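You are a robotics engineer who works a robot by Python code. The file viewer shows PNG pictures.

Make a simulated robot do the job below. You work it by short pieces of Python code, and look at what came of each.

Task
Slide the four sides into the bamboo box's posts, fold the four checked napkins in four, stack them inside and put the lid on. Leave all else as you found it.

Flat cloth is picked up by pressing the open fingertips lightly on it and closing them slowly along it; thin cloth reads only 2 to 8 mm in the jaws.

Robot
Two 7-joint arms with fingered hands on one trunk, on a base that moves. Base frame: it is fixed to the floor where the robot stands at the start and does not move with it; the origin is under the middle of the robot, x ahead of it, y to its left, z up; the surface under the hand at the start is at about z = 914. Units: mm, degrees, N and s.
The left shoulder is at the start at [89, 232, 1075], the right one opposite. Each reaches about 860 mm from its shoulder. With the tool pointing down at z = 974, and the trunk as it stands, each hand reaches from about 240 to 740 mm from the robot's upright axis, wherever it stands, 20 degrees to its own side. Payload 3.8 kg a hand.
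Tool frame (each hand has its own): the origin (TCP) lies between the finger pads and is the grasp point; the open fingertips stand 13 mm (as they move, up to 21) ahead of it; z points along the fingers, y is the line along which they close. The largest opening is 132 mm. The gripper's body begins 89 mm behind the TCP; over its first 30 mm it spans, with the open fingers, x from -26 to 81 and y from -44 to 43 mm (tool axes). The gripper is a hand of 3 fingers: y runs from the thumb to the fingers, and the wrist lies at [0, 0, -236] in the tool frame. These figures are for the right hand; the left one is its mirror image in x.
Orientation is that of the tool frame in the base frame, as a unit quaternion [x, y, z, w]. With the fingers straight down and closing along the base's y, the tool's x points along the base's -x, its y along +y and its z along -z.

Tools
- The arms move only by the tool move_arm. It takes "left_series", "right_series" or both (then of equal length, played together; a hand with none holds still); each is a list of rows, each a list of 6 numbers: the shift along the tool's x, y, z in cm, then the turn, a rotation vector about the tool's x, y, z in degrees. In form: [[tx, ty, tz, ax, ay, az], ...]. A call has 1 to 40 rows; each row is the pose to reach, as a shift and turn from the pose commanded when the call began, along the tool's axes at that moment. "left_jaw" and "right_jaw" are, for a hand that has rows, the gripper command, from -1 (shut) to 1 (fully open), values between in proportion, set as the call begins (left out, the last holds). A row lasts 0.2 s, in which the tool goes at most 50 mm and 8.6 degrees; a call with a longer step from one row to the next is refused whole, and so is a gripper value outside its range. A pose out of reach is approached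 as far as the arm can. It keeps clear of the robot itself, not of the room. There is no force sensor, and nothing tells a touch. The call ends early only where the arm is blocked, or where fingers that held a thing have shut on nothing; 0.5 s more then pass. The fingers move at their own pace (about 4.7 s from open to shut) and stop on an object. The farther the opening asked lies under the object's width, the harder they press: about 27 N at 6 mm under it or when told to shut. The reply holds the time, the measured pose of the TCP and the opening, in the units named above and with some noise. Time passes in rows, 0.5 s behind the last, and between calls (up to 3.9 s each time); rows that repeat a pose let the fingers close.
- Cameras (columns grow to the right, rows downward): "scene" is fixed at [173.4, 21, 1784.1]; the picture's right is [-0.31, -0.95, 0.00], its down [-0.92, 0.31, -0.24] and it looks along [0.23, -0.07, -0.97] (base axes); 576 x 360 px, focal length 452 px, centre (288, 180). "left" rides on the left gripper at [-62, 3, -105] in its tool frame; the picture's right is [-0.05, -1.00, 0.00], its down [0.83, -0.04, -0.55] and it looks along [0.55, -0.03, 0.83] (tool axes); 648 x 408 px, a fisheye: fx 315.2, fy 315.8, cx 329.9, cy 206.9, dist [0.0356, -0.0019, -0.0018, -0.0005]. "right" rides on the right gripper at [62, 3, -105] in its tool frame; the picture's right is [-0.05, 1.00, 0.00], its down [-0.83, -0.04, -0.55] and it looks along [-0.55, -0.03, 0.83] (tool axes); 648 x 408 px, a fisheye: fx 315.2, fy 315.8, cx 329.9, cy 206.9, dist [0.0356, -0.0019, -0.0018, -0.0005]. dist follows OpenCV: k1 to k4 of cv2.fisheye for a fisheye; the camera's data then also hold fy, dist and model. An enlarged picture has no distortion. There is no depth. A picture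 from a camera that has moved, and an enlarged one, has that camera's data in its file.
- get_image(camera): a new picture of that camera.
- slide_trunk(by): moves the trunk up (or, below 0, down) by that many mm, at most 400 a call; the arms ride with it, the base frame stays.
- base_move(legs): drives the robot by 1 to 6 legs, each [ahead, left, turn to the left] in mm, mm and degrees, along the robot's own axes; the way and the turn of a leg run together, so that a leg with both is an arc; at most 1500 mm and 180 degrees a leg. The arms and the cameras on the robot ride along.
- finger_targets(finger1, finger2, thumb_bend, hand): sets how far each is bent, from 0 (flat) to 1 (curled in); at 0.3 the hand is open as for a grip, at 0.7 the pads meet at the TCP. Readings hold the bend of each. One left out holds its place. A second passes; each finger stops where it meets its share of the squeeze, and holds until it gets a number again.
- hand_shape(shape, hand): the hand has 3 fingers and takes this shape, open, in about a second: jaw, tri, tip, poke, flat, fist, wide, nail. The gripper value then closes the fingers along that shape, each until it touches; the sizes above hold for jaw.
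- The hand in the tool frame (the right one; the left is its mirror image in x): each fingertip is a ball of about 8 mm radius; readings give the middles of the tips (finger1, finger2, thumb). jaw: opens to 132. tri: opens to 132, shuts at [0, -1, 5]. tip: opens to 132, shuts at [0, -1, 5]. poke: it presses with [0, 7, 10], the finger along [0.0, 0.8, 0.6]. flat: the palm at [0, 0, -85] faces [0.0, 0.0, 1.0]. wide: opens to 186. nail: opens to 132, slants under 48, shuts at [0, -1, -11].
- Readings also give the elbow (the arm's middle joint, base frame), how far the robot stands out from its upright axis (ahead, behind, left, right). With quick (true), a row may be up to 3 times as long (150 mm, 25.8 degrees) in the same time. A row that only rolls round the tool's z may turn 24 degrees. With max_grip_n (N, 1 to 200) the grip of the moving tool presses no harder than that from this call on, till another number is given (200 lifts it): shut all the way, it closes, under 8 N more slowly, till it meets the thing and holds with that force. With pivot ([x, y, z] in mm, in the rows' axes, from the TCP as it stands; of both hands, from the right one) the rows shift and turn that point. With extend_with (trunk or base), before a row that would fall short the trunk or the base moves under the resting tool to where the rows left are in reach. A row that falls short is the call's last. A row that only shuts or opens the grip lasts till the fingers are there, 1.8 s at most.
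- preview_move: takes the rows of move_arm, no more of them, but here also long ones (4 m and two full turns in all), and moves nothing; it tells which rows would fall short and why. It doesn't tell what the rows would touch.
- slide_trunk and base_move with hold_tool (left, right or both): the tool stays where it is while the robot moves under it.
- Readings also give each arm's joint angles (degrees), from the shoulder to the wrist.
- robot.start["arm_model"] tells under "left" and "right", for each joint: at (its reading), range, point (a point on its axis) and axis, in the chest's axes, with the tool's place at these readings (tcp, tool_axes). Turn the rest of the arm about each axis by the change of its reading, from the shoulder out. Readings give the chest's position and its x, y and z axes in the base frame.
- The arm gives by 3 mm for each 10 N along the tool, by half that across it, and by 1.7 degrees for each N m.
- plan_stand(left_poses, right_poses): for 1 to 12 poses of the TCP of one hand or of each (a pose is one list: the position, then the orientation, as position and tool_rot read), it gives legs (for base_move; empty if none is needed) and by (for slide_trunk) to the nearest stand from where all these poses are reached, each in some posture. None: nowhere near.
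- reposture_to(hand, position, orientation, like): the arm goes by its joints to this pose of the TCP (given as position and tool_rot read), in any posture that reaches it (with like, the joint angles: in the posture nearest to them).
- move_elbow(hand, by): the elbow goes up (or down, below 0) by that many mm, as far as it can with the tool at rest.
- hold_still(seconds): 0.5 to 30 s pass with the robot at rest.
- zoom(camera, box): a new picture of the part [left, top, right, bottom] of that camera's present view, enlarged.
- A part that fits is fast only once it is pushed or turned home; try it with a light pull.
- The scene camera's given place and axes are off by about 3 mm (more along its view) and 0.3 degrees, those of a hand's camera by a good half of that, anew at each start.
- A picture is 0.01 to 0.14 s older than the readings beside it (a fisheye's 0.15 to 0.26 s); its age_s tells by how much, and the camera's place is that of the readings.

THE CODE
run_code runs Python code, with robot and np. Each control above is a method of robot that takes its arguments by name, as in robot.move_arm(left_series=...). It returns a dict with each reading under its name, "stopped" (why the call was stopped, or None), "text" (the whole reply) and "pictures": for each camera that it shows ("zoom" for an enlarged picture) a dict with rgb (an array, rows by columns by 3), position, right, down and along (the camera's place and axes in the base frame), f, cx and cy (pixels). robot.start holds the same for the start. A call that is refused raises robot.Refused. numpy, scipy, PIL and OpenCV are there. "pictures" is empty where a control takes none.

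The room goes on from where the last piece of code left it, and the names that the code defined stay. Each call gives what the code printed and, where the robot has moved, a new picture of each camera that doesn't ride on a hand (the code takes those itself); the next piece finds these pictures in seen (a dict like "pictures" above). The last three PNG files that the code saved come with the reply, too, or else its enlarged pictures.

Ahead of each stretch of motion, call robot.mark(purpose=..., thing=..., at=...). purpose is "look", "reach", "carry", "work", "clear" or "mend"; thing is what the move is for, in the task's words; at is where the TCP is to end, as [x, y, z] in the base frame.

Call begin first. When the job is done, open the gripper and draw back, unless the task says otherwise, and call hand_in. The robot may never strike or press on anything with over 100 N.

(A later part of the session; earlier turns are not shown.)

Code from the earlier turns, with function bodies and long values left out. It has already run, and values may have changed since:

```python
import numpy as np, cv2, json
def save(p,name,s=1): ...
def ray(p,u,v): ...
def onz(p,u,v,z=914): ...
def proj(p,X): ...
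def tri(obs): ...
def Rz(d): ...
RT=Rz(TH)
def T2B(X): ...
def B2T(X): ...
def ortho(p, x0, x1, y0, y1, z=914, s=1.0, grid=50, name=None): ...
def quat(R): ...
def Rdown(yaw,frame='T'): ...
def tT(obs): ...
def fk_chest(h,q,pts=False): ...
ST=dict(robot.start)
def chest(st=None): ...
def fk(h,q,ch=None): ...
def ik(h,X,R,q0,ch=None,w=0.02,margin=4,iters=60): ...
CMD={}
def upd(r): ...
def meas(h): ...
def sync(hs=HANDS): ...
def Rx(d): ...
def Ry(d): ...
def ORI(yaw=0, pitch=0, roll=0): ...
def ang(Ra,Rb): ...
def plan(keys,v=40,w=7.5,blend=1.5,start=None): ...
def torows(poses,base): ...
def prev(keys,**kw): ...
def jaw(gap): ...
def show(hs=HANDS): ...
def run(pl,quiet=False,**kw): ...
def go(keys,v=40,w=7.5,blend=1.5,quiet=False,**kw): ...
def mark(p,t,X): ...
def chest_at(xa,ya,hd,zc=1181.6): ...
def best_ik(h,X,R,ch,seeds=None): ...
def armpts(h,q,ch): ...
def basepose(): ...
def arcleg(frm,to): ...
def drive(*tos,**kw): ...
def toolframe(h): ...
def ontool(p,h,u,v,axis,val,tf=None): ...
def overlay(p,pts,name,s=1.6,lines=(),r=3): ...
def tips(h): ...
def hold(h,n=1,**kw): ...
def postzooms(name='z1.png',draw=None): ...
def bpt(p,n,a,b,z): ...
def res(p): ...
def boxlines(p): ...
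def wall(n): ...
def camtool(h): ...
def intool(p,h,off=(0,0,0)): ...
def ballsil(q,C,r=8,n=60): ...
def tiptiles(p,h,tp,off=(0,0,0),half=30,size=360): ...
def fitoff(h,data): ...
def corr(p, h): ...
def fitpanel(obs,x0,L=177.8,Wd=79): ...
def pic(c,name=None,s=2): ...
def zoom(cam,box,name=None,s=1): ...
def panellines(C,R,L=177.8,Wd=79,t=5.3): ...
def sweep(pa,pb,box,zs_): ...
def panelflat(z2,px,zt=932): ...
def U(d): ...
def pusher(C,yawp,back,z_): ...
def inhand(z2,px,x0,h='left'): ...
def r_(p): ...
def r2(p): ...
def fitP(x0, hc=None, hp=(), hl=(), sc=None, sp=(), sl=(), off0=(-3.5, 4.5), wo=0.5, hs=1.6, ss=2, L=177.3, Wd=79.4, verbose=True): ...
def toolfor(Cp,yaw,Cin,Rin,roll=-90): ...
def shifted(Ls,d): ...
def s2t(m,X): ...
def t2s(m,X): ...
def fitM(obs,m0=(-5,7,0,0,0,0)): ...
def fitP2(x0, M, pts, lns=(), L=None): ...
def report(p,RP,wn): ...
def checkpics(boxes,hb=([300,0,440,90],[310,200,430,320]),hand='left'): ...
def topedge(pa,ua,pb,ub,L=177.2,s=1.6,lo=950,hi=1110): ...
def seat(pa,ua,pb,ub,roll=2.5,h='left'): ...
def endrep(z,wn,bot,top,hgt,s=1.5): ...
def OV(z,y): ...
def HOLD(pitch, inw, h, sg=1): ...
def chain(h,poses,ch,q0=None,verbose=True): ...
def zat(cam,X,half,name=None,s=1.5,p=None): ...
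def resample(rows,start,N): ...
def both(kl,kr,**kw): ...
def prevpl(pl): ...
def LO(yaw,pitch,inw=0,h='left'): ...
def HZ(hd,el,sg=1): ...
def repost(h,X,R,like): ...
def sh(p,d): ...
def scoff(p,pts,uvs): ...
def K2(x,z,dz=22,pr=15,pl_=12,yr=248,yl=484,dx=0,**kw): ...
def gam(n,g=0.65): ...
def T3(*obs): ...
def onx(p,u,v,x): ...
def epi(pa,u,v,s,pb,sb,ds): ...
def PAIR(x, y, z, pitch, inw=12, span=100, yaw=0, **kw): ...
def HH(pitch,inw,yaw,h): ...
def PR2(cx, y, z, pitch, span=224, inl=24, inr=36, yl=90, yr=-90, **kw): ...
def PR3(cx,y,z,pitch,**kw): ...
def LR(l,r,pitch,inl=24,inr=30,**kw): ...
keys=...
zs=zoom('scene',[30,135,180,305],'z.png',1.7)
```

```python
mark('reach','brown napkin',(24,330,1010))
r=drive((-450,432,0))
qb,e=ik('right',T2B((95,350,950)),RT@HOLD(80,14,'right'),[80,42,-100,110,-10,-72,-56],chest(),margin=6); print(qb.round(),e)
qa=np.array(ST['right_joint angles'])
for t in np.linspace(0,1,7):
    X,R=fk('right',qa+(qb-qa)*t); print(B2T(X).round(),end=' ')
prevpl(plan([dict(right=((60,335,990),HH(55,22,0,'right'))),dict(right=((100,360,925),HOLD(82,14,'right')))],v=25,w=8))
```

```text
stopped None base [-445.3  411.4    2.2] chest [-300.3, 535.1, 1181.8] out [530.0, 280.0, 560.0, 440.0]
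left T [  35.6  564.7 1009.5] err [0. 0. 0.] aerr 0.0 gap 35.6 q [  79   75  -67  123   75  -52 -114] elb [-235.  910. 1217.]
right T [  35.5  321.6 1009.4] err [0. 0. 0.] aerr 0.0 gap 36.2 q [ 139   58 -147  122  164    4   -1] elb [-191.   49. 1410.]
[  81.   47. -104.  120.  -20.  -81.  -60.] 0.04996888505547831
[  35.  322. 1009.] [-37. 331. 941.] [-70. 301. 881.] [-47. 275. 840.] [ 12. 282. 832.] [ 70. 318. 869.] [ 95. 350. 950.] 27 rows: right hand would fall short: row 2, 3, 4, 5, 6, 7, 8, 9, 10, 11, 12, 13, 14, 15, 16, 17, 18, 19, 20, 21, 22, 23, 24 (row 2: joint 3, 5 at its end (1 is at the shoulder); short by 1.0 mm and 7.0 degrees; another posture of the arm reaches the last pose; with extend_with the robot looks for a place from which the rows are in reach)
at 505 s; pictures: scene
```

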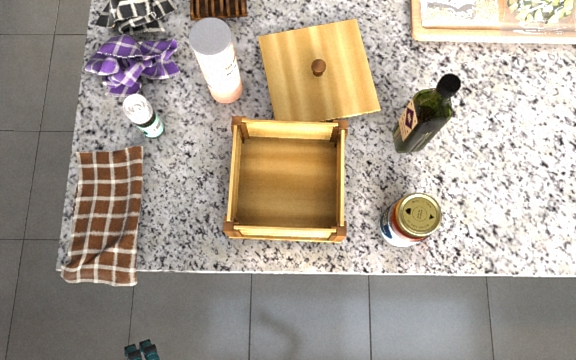

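```python
mark('reach','brown napkin',(90,355,950))
repost('right',(90,355,950),HOLD(80,14,'right'),qb)
```

```text
None
right T [ 90.2 354.9 950. ] err [0. 0. 0.] aerr 0.0 gap 36.2 q [  79   47 -102  120  -21  -81  -62] elb [-120.   36. 1133.]
at 510 s; pictures: scene
```

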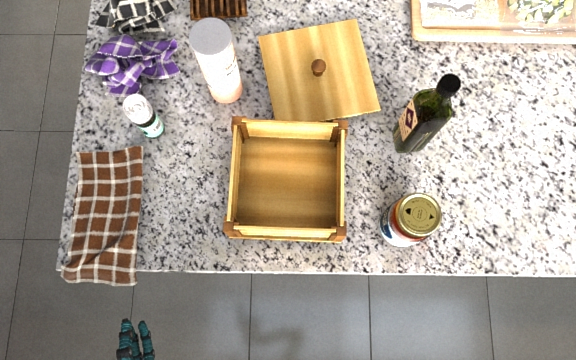

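```python
GL=HOLD(85,14,'left'); GR=HOLD(85,14,'right')
kl=[dict(left=((85,510,940),HOLD(70,16,'left'))),dict(left=((122,493,908),GL),v=18)]
kr=[dict(right=((128,376,910),GR),v=18)]
pl=both(kl,kr,v=25,w=8)
if prevpl(pl):
    mark('reach','brown napkin',(128,376,910)); r=run(pl,left_jaw=jaw(54),right_jaw=jaw(54))
```

```text
10 rows: every row is in reach
left T [121.2 493.1 907.7] err [-0.8  0.1 -0.3] aerr 0.2 gap 53.8 q [ 49  41 -72 105 -40 -57 -79] elb [-222.  816.  999.]
right T [127.4 375.8 909.7] err [-0.6 -0.2 -0.3] aerr 0.5 gap 53.6 q [  75   39 -102  104  -28  -78  -58] elb [-116.   69. 1095.]
at 512 s; pictures: scene
```

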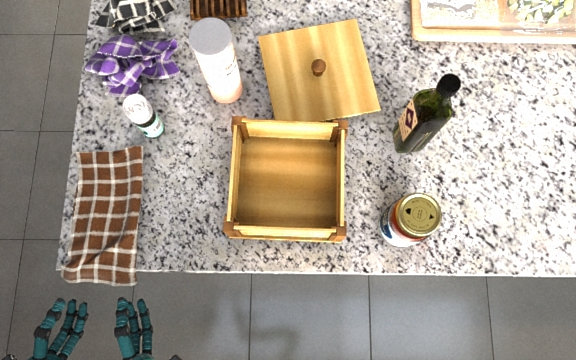

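```python
zl=zoom('left',[200,40,460,300],'l.png',1.5); gam('l.png',0.65)
zr=zoom('right',[200,40,460,300],'r.png',1.5); gam('r.png',0.65)
zs=zat('scene',(155,432,915),55,'z0.png',1.7)
overlay(zs,tips('left')+tips('right'),'z.png',1.7); gam('z.png',0.8)
```

```text
at 512 s; pictures: r.png, z0.png, z.png
```

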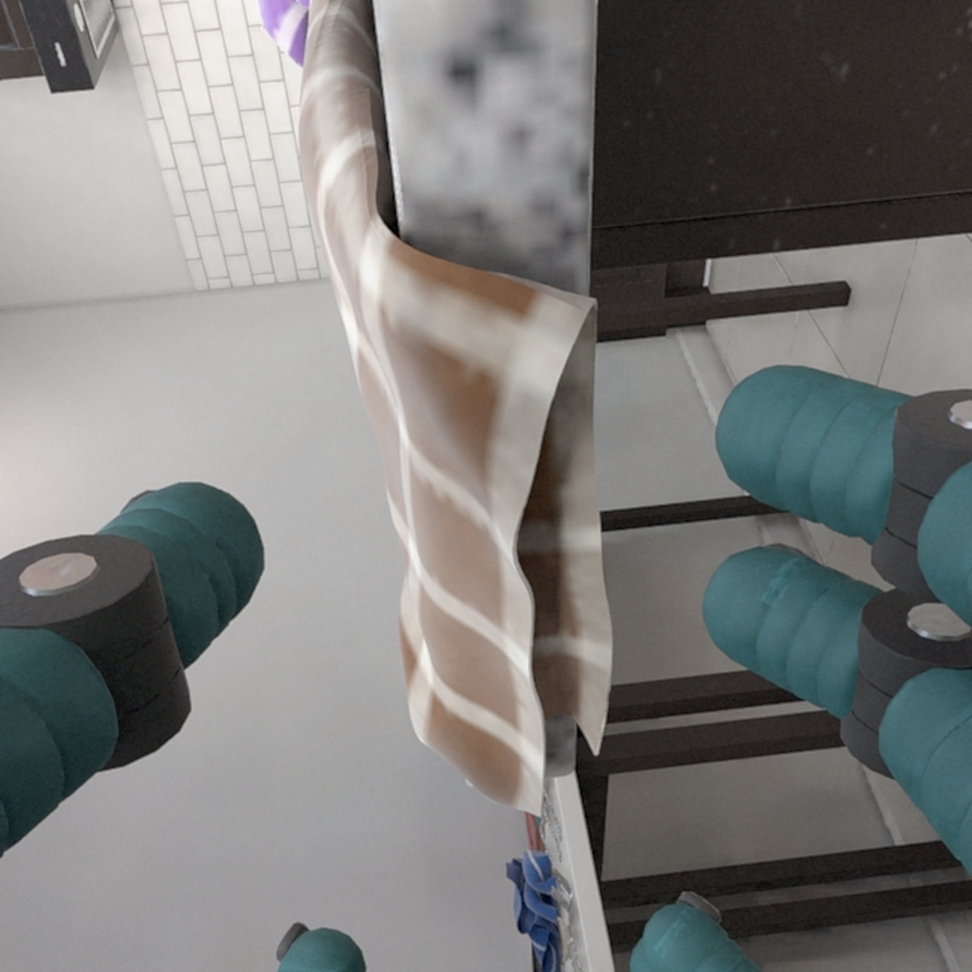

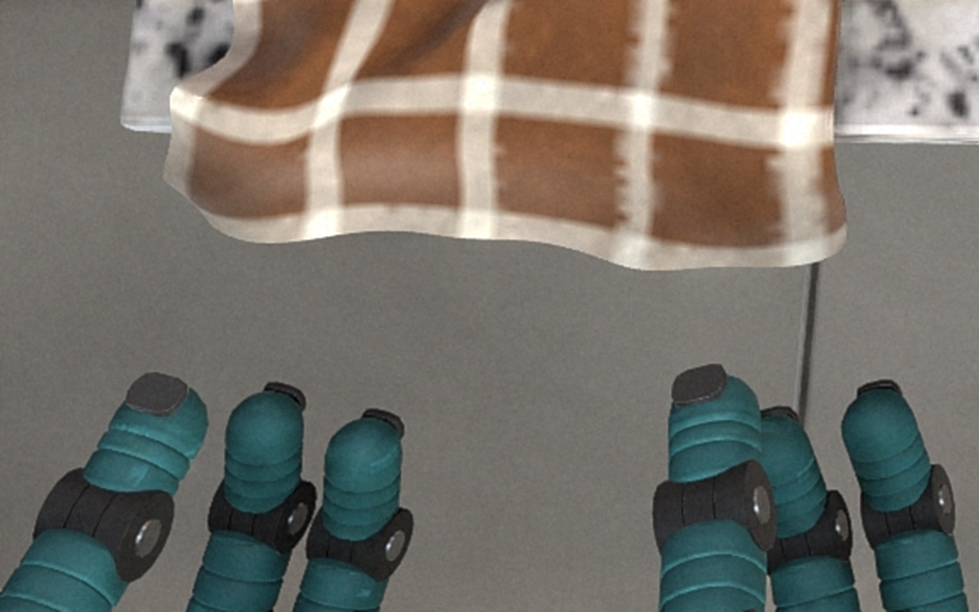

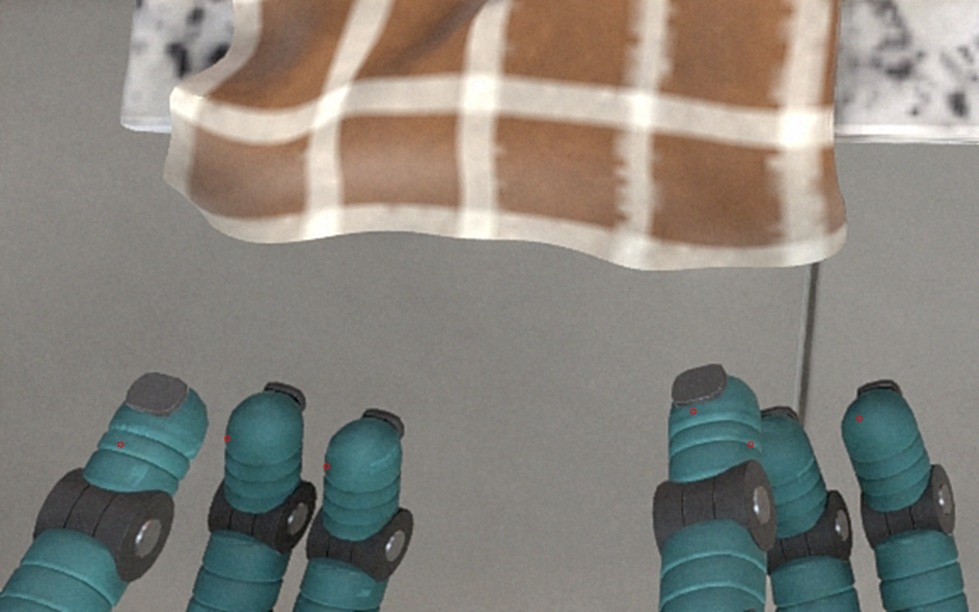

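```python
dL=np.array([-3.3,8.3,0]); dR=np.array([0.5,4.3,0]); dRL=np.array([3.8,-4,2.5])
save(zl,'l.png',1.5); gam('l.png',0.65)
zlR=sh(zl,dRL)
print('under left corner'); epi(zr,597,755,1.5,zlR,1.5,range(220,270,8))
print('crease corner'); epi(zr,596,300,1.5,zlR,1.5,range(140,180,6))
print('under s66'); epi(zr,612,665,1.5,zlR,1.5,range(190,240,8))
for u,v in [(378,10),(398,200),(597,10),(592,250),(575,770)]: print(onx(zr,u/1.5,v/1.5,190.5).round(1))
```

```text
under left corner
    [166. 474. 887.] [372. 459.]
    [170. 480. 886.] [369. 408.]
    [175. 487. 885.] [366. 357.]
    [179. 493. 883.] [364. 305.]
    [184. 500. 882.] [361. 251.]
    [188. 506. 881.] [358. 197.]
    [193. 513. 880.] [355. 141.]
crease corner
    [160. 364. 891.] [401. 844.]
    [165. 367. 890.] [400. 818.]
    [170. 370. 889.] [399. 793.]
    [175. 373. 888.] [398. 768.]
    [180. 376. 887.] [396. 743.]
    [186. 379. 886.] [395. 719.]
    [191. 382. 885.] [394. 695.]
under s66
    [161. 439. 886.] [369. 624.]
    [166. 445. 885.] [366. 581.]
    [171. 451. 883.] [363. 537.]
    [176. 457. 882.] [360. 493.]
    [181. 463. 881.] [357. 449.]
    [186. 469. 880.] [354. 404.]
    [191. 475. 878.] [351. 358.]
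[190.5 337.1 915.4]
[190.5 362.  915.6]
[190.5 339.3 886.5]
[190.5 372.8 886.2]
[190.5 514.7 886.5]
at 512 s; pictures: l.png
```

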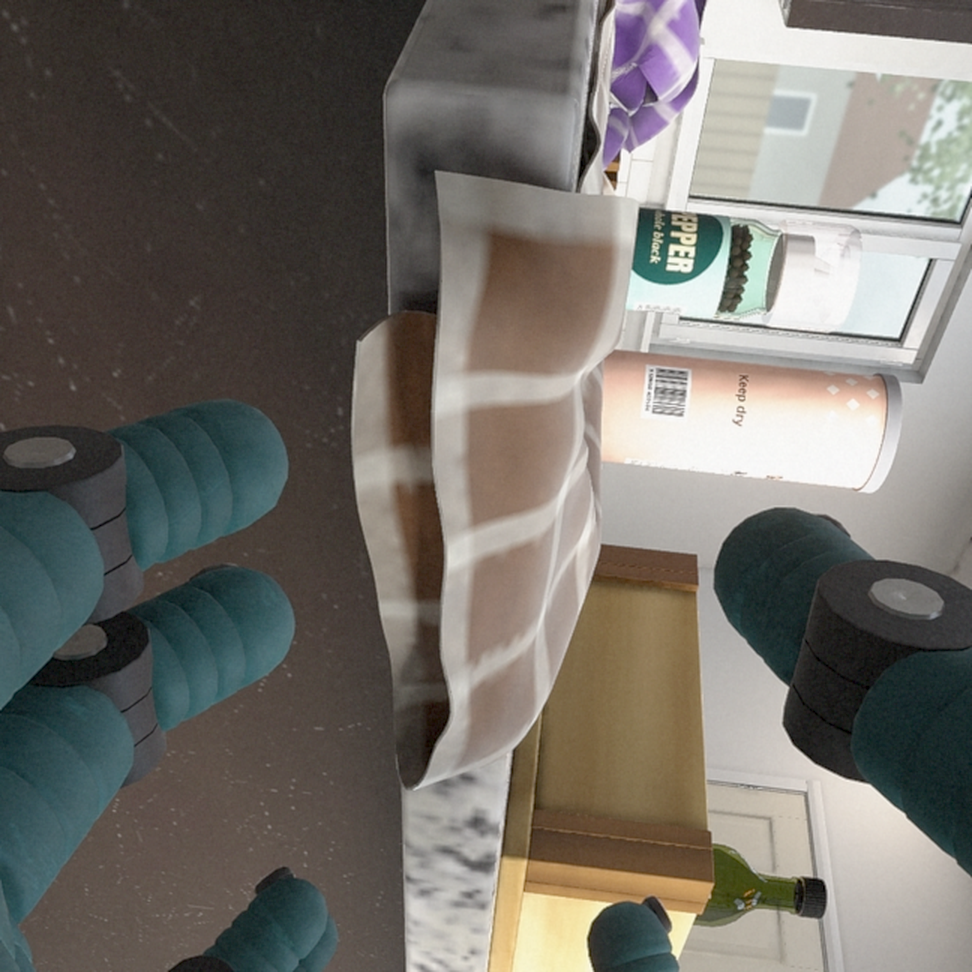

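```python
def scoop_rows(h,y,xe,zb,R,gap=54,dy=0):
    # xe: slab side, zb: slab underside (told by this hand); path of the lower tips' middles
    off=R@np.array([0,gap/2+8.3,5.0])
    P=[(-26,-16.5),(-12,-16.5),(-1,-16),(0,-12.5),(-0.5,-9.3),(-4,-8.2),(-7,-5.8),(-8.8,-2),(-9.4,3),(-9.6,9)]
    return [(np.array([xe+a,y,zb+b])-off*np.array([1,0,1]),R) for a,b in P]
G0=HOLD(85,0,'right')
rows=scoop_rows('right',388,190.5,886.3,G0)
pre=plan([dict(right=rows[0])],v=16,w=6,blend=0.5)['right']
pl={'right':pre+rows[1:]}
if prevpl(pl):
    mark('reach','brown napkin',rows[-1][0]); r=run(pl); print(tips('right'))
```

```text
12 rows: every row is in reach
right T [178.6 388.1 930.2] err [-0.4  0.1 -0.7] aerr 0.4 gap 53.6 q [ 77  29 -96  91 -15 -84 -65] elb [-104.  127. 1090.]
[array([180.6, 376.3, 895. ]), array([180.5, 400.1, 895. ]), array([186.1, 387.9, 965.5])]
at 515 s; pictures: scene
```

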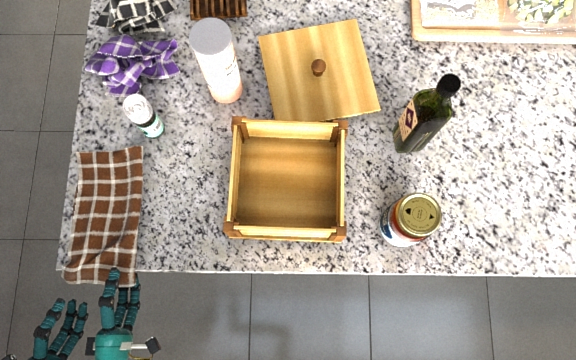

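```python
zl=zoom('left',[240,80,460,300],'l.png',1.5); gam('l.png',0.65)
zr=zoom('right',[230,80,470,300],'r.png',1.5); gam('r.png',0.65)
```

```text
at 515 s; pictures: l.png, r.png
```

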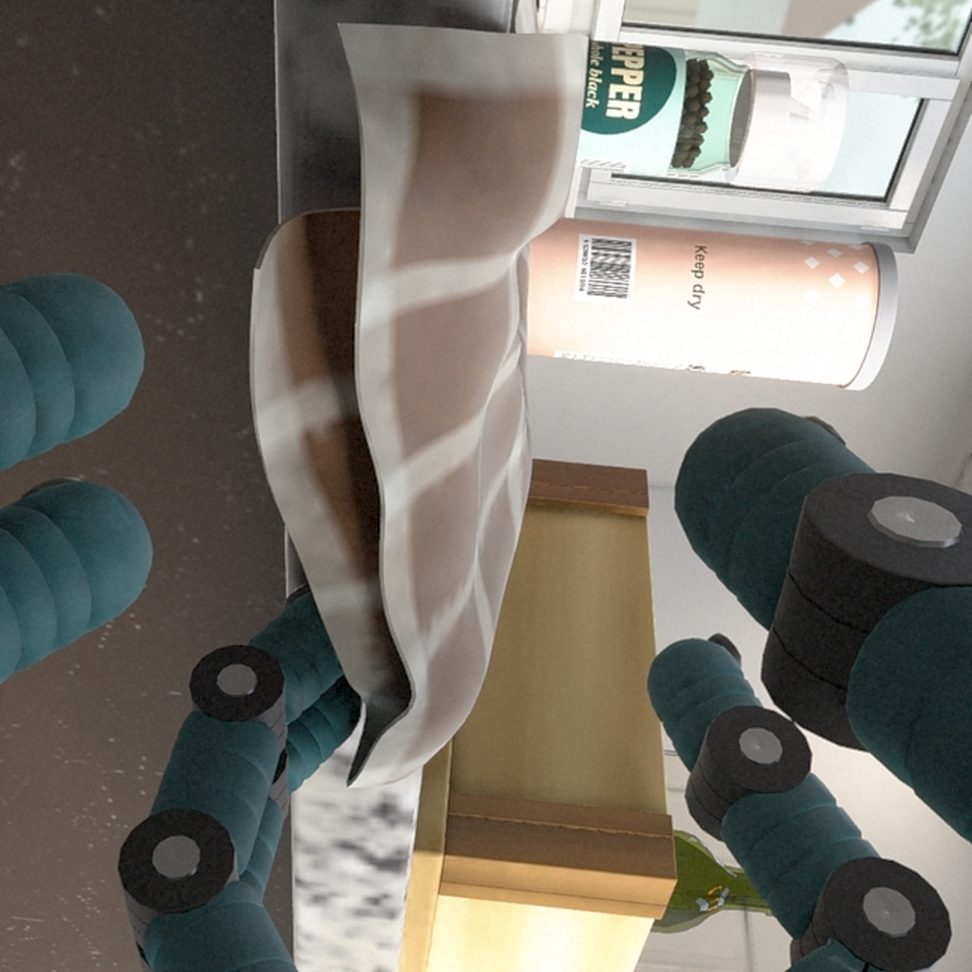

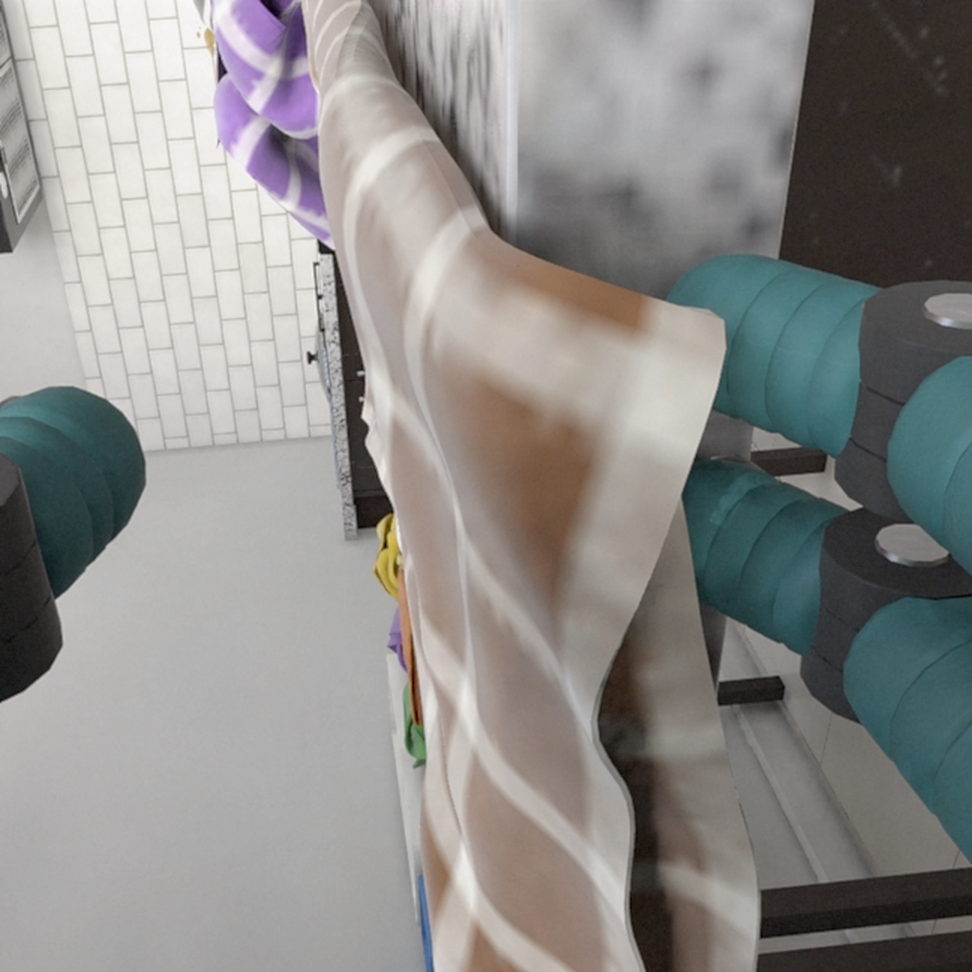

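```python
for u,v in [(275,10),(279,220),(294,900),(512,10),(405,950)]: print(onx(zl,u/1.5,v/1.5,186.7).round(1))
mark('reach','brown napkin',(172,387,916))
N=12
rows=[(np.array([178.6-6.6*min(1,(i+1)/8),388-min(1,(i+1)/8),930.5-14.5*min(1,(i+1)/10)]),HOLD(85,16*np.clip((i-5)/6,0,1),'right')) for i in range(N)]
G0L=HOLD(85,0,'left')
lrows=scoop_rows('left',475,186.7,884.0,G0L)
pre=resample(plan([dict(left=(lrows[0][0]+np.array([-8,2,0]),G0L))],v=16,w=6,blend=0.5)['left'],CMD['left'],N)
hold0=[CMD['left']]*6+resample(plan([dict(left=(lrows[0][0]+np.array([-8,2,0]),G0L))],v=16,w=6,blend=0.5)['left'],CMD['left'],6)
pl={'right':rows,'left':hold0}
if prevpl(pl): r=run(pl,right_jaw=-1,max_grip_n=15); print(ST['right_fingertips'])
```

```text
[186.7 510.9 884.2]
[186.7 480.9 884.4]
[186.7 279.7 886.3]
[186.7 513.7 913.5]
[186.7 258.8 916.6]
12 rows: every row is in reach
right T [171.4 387.  915.3] err [-0.6  0.  -0.7] aerr 0.4 gap 0.0 q [  76   38 -100   96  -27  -68  -57] elb [-111.   79. 1101.]
left T [150.6 477.4 903.2] err [-0.2  0.4  0.1] aerr 0.3 gap 53.8 q [ 52  28 -70  94 -37 -71 -84] elb [-198.  748.  978.]
[[12.0, 6.1, 7.3], [-11.8, 6.6, 6.1], [0.3, -7.5, 5.3]]
at 518 s; pictures: scene
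```

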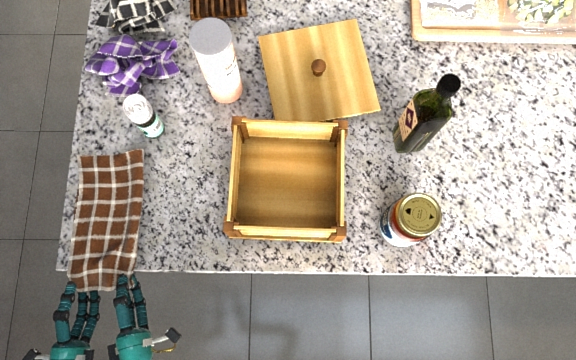

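```python
zl=zoom('left',[220,60,460,300],'l.png',1.5); gam('l.png',0.65)
zr=zoom('right',[230,100,470,340],'r.png',1.5); gam('r.png',0.65)
```

```text
at 518 s; pictures: l.png, r.png
```

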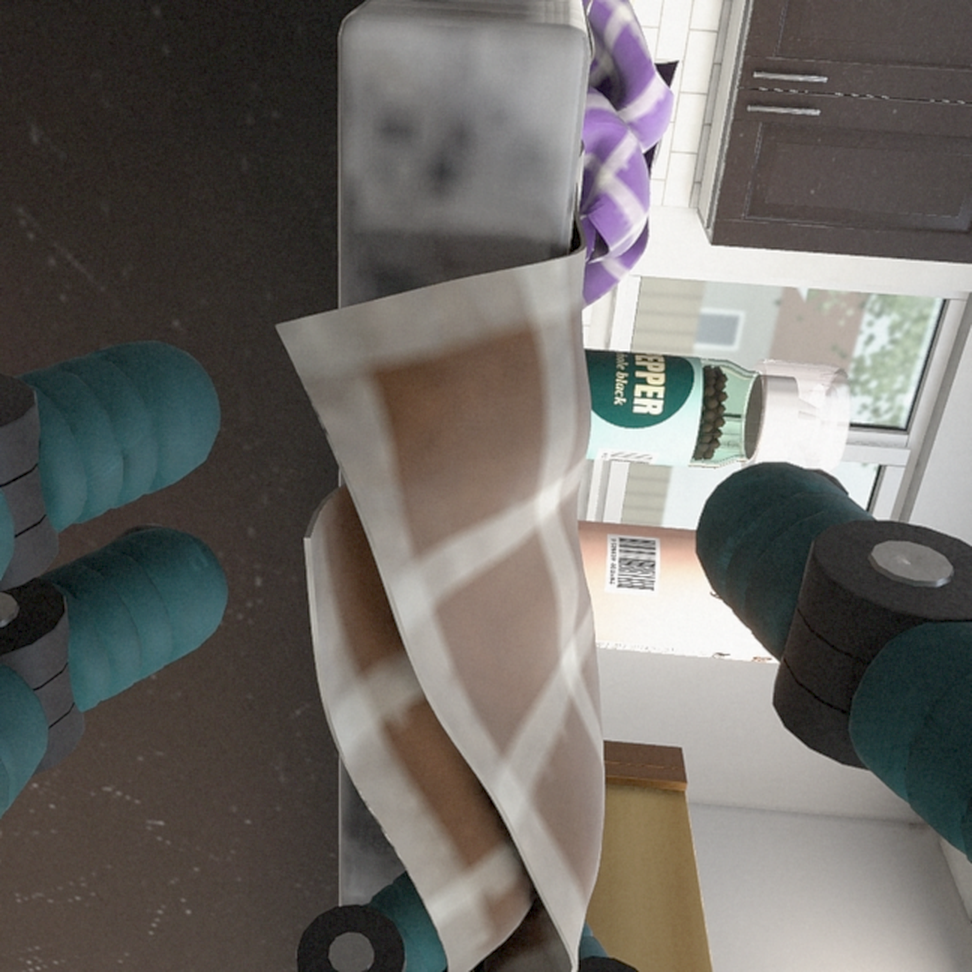

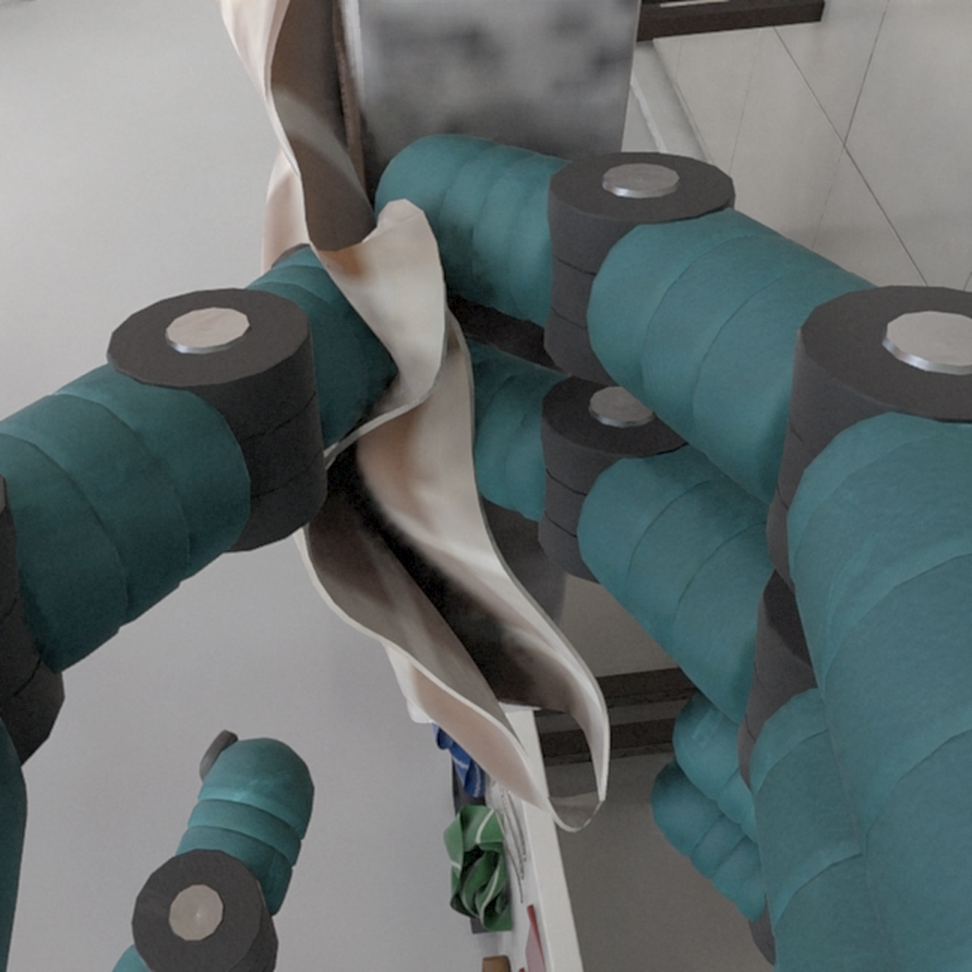

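```python
zrL=sh(zr,-dRL)
print('under corner'); epi(zl,305,540,1.5,zrL,1.5,range(120,165,5))
print('top corner'); epi(zl,275,325,1.5,zrL,1.5,range(105,150,5))
print('under s33'); epi(zl,335,735,1.5,zrL,1.5,range(130,175,6))
zs=zat('scene',(175,440,915),45,'z.png',1.7); gam('z.png',0.8)
im=ortho(sh(zs,dL),130,240,370,530,z=890,s=5,name='o.png',grid=10)
```

```text
under corner
    [143. 480. 887.] [613. 856.]
    [147. 478. 887.] [613. 822.]
    [151. 475. 886.] [614. 787.]
    [155. 473. 885.] [615. 753.]
    [159. 470. 884.] [615. 719.]
    [164. 468. 883.] [616. 686.]
    [168. 465. 883.] [617. 653.]
    [172. 462. 882.] [617. 620.]
    [176. 460. 881.] [618. 587.]
top corner
    [138. 505. 886.] [613. 941.]
    [142. 504. 885.] [614. 908.]
    [147. 502. 884.] [615. 876.]
    [151. 500. 883.] [616. 844.]
    [156. 498. 882.] [616. 813.]
    [160. 497. 881.] [617. 782.]
    [165. 495. 880.] [618. 752.]
    [170. 493. 879.] [618. 722.]
    [174. 491. 878.] [619. 693.]
under s33
    [139. 457. 891.] [607. 824.]
    [143. 453. 891.] [608. 779.]
    [148. 449. 890.] [608. 734.]
    [152. 446. 889.] [609. 688.]
    [157. 442. 888.] [610. 643.]
    [161. 438. 888.] [610. 598.]
    [166. 434. 887.] [611. 552.]
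    [171. 430. 886.] [612. 507.]
at 518 s; pictures: z.png, o.png
```

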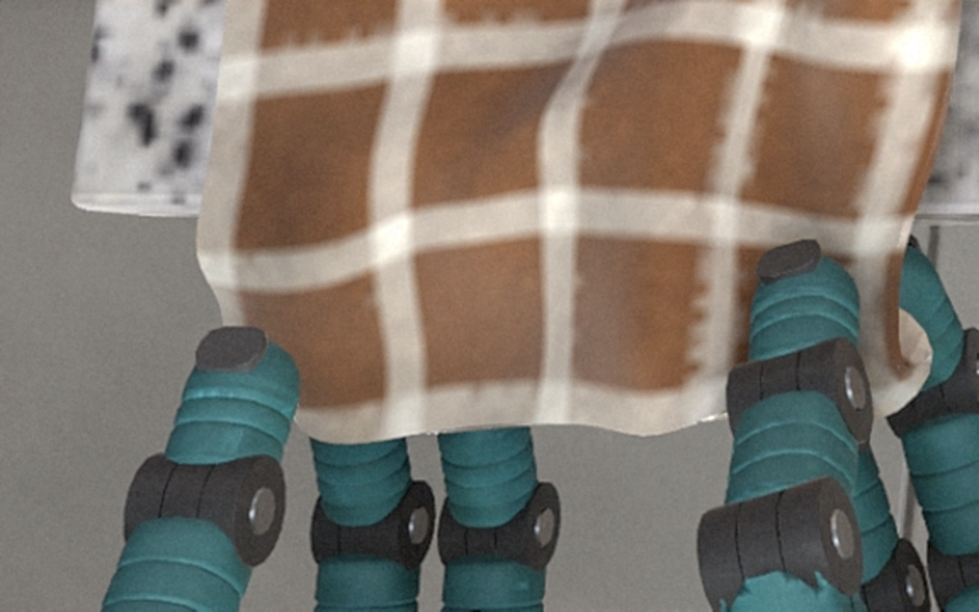

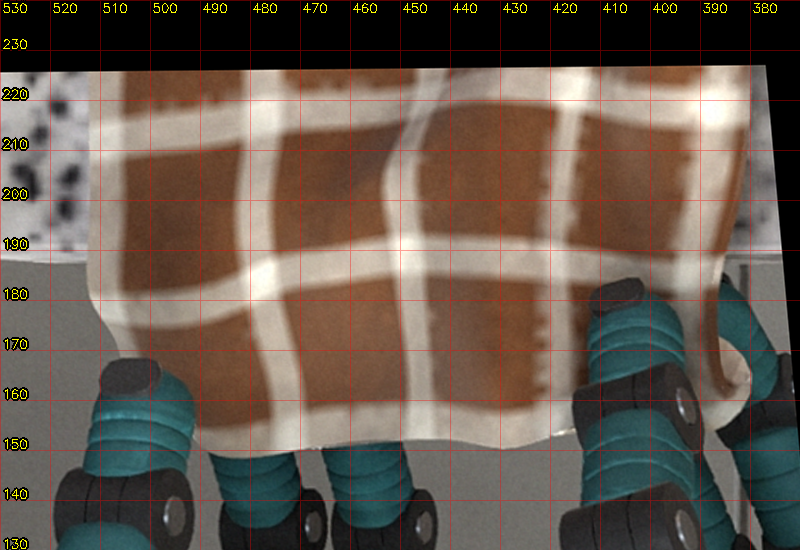

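```python
G=HOLD(85,10,'left')
keys=[dict(left=((160,460,903),G),n=2),dict(left=((172,456,904),G),n=1.2),dict(left=((172,456,925),G),n=2.2),dict(left=((171,462,934),G),n=1.3),dict(left=((171,474,936),G),n=1.6)]
pl=plan(keys,v=14,w=6,blend=0.8)
if prevpl(pl):
    mark('reach','brown napkin',(171,474,936)); r=run(pl); print(tips('left'))
```

```text
10 rows: every row is in reach
left T [171.  474.7 936.6] err [-0.   0.7  0.6] aerr 0.3 gap 53.8 q [ 55  35 -69  98 -32 -59 -83] elb [-188.  781. 1010.]
[array([175.5, 485.8, 901.6]), array([171.4, 463. , 901.7]), array([177.3, 474. , 972. ])]
at 521 s; pictures: scene
```

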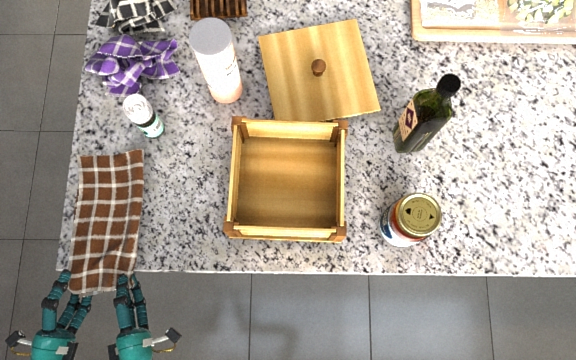

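```python
zl=zoom('left',[170,60,430,300],'l.png',1.5); gam('l.png',0.65)
zr=zoom('right',[230,130,470,370],'r.png',1.5); gam('r.png',0.65)
zs=zat('scene',(175,445,915),45,'z.png',1.7); gam('z.png',0.8)
```

```text
at 521 s; pictures: l.png, r.png, z.png
```

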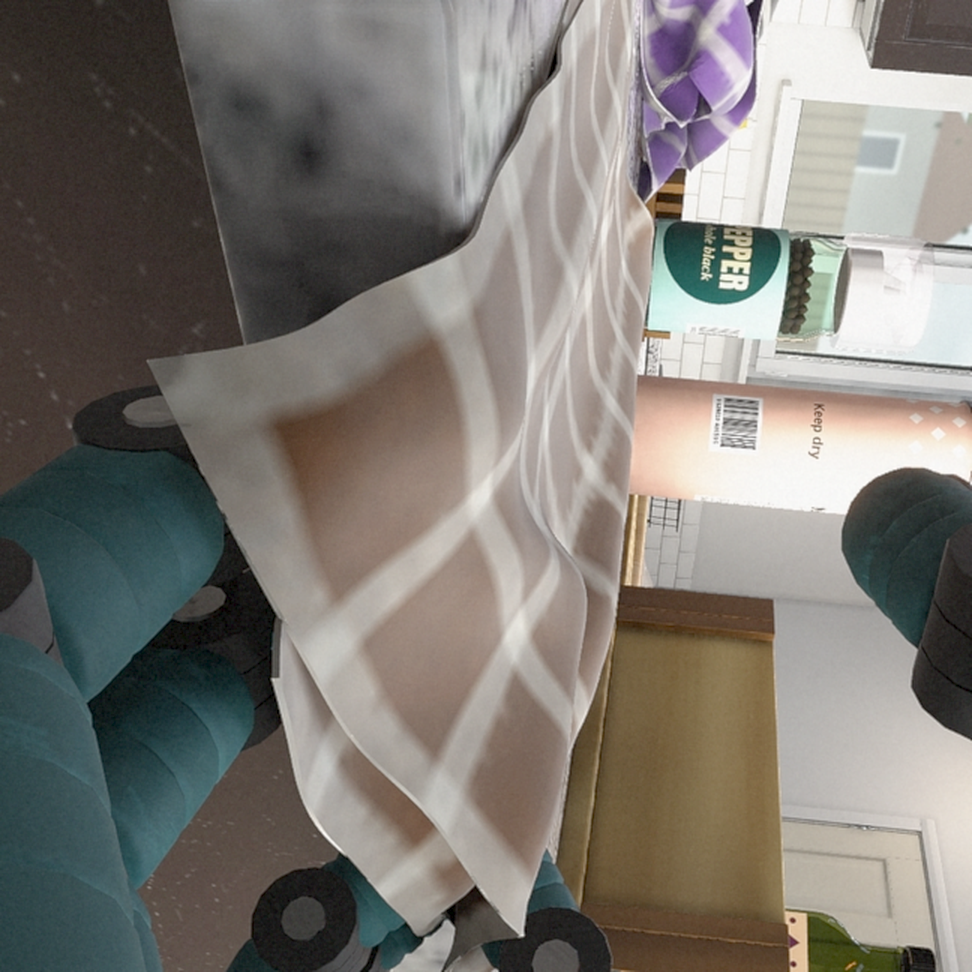

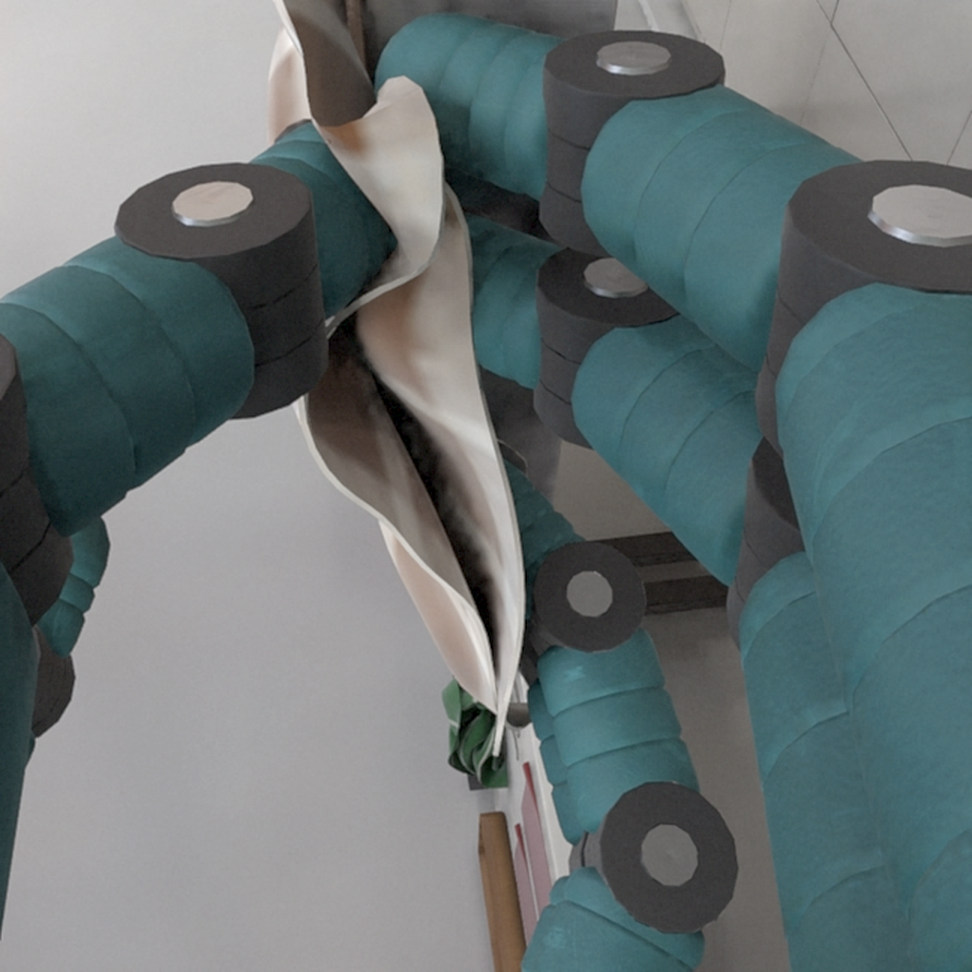

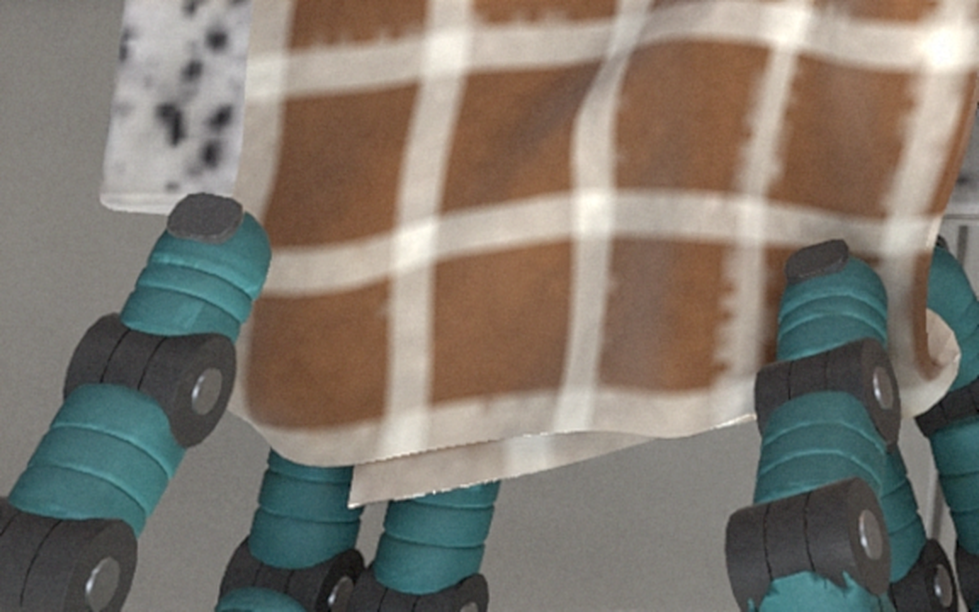

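```python
mark('reach','brown napkin',(159,472,916))
N=12
pl={'left':[(np.array([171-12*min(1,(i+1)/6),474-2*min(1,(i+1)/6),934-18*min(1,(i+1)/9)]),G) for i in range(N)]}
r=run(pl,left_jaw=-1,max_grip_n=15); print(ST['left_fingertips'])
```

```text
left T [158.9 472.5 916. ] err [-0.1  0.5  0. ] aerr 0.2 gap 0.0 q [ 53  34 -70  97 -36 -59 -82] elb [-197.  778.  997.]
[[-11.9, 6.8, 6.6], [11.5, 9.4, 6.2], [-0.1, -6.7, 6.2]]
at 524 s; pictures: scene
```

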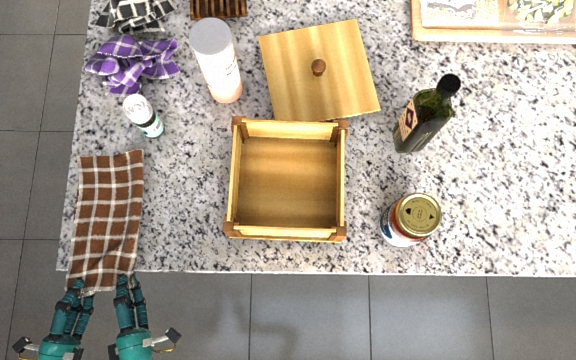

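```python
zl=zoom('left',[200,80,440,320],'l.png',1.5); gam('l.png',0.65)
zr=zoom('right',[210,130,450,370],'r.png',1.5); gam('r.png',0.65)
zs=zat('scene',(175,445,915),45,'z.png',1.7); gam('z.png',0.8)
```

```text
at 524 s; pictures: l.png, r.png, z.png
```

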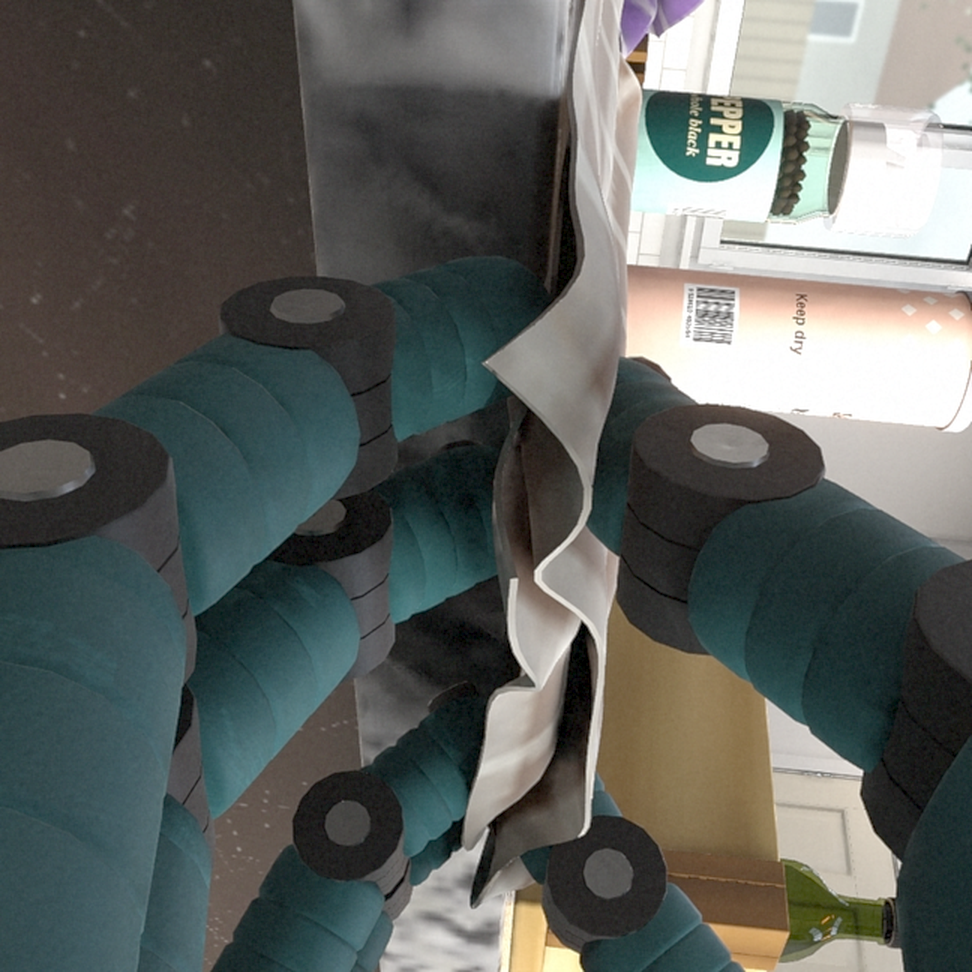

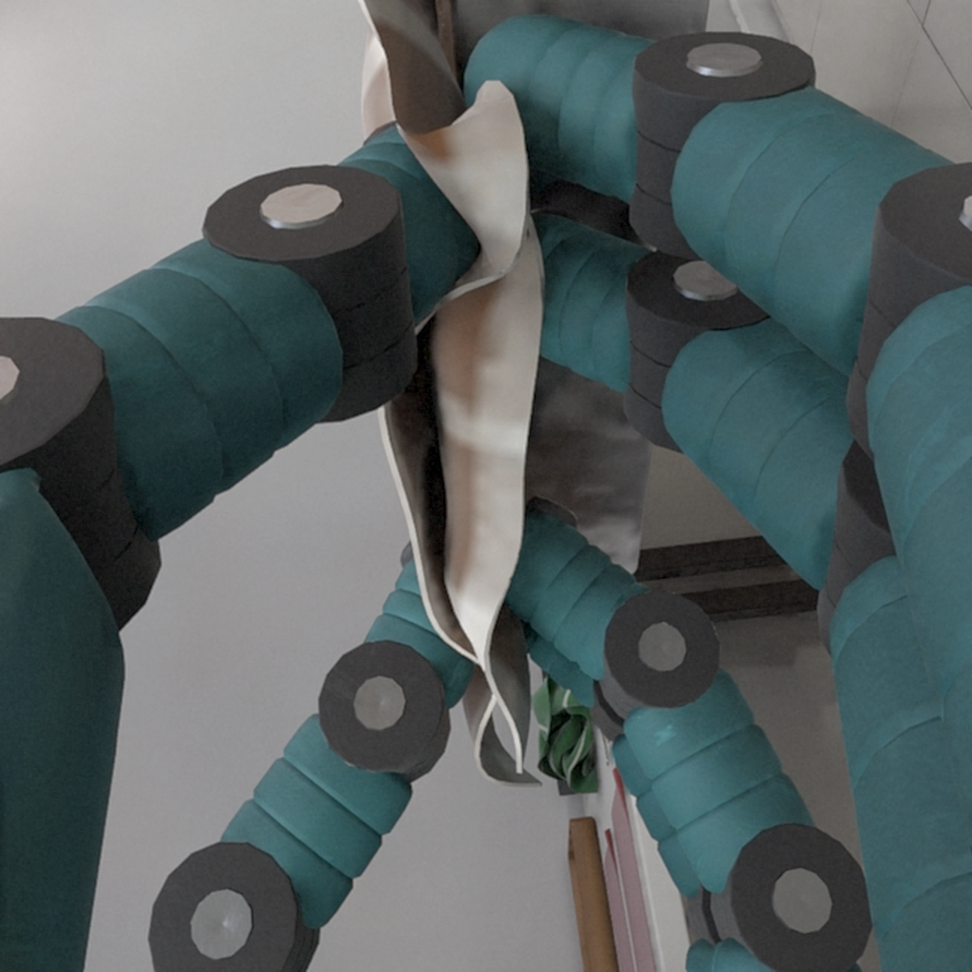

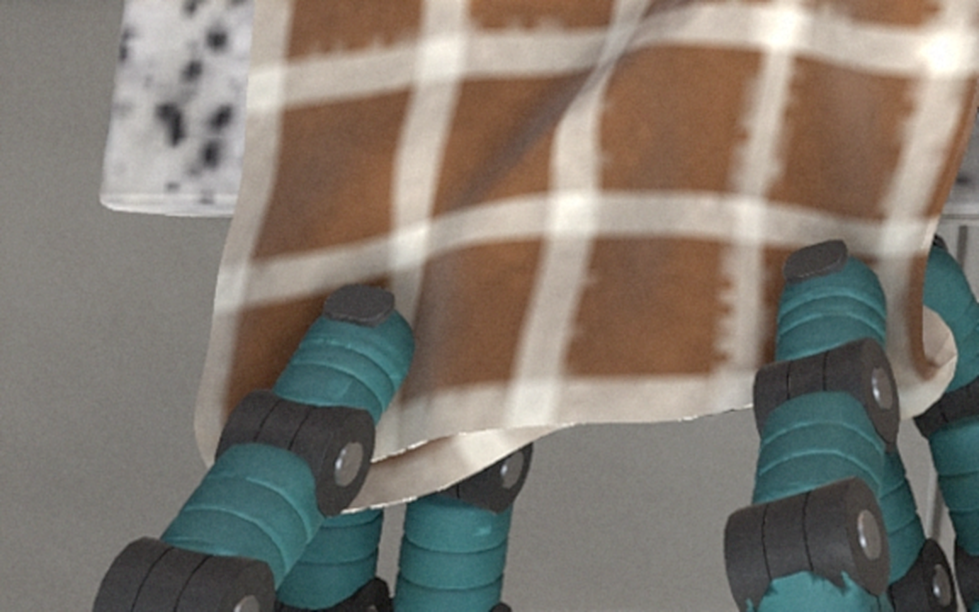

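```python
def PAIR(x,y,z,pitch,inl=16,inr=10,span=82,yaw=0,dzl=-4,**kw):
    c=np.array([x,y,z],float); e=Rz(yaw)@np.array([0,span/2,0])
    return dict(left=(c+e-dRL+np.array([0,0,dzl]),Rz(yaw)@HOLD(pitch,inl,'left')),right=(c-e,Rz(yaw)@HOLD(pitch,inr,'right')),**kw)
keys=[PAIR(168,428,960,80,inl=12,inr=15,dzl=0,v=14),PAIR(160,426,1060,62,v=24),PAIR(110,415,1200,45),PAIR(85,411,1280,36)]
pl=plan(keys,v=30,w=6)
if prevpl(pl):
    mark('carry','brown napkin',(85,370,1280)); r=run(pl)
```

```text
17 rows: every row is in reach
left T [  80.9  456.  1273.3] err [-0.3 -0.  -0.2] aerr 0.3 gap 0.0 q [ 107   48  -48   94   81  -91 -116] elb [-139.  764. 1303.]
right T [  85.6  371.6 1279.7] err [ 0.6  1.6 -0.3] aerr 0.3 gap 0.0 q [ 126   55  -76   93   94  -81 -112] elb [-162.   67. 1386.]
at 528 s; pictures: scene
```

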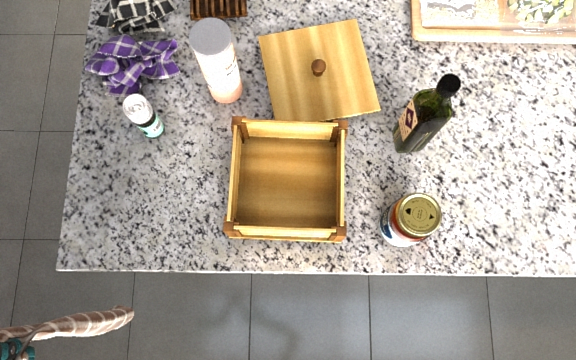

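```python
def stand_for(Xnow,Xto,hd):
    bx,by,bh=basepose(); rel=Rz(-bh)@np.array([Xnow[0]-bx,Xnow[1]-by,0]); p=np.array([Xto[0],Xto[1],0])-Rz(hd)@rel
    return (p[0],p[1],hd)
to=stand_for((85,411),(303,84),0); print(to)
mark('carry','brown napkin',(303,43,1280))
r=drive(to)
```

```text
(np.float64(-226.94030080237928), np.float64(104.38139661391565), 0)
stopped None base [-226.1  102.4    0.1] chest [-195.6, 178.0, 1181.6] out [550.0, 280.0, 420.0, 410.0]
left T [ 297.   131.7 1273.3] err [0. 0. 0.] aerr 0.0 gap 0.0 q [ 106   48  -48   94   81  -91 -116] elb [  89.  447. 1303.]
right T [ 298.5   46.8 1280. ] err [0. 0. 0.] aerr 0.0 gap 0.0 q [ 126   55  -76   93   94  -81 -112] elb [  38. -249. 1387.]
at 532 s; pictures: scene
```

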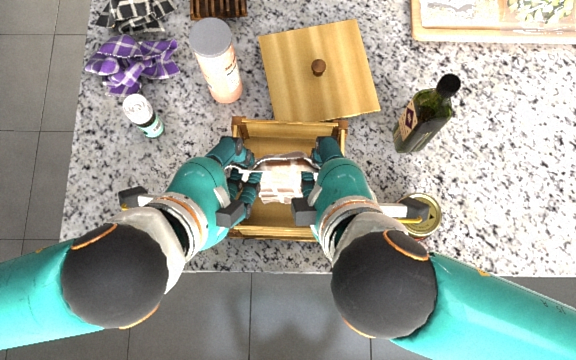

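```python
zs=zat('scene',(320,84,1100),90,'z0.png',1.7)
overlay(zs,tips('left')+tips('right'),'z.png',1.7); gam('z.png',0.8)
pL=pic('left','l.png',1.5); gam('l.png',0.75); pr=pic('right','r.png',1.5); gam('r.png',0.75)
```

```text
at 532 s; pictures: z.png, l.png, r.png
```

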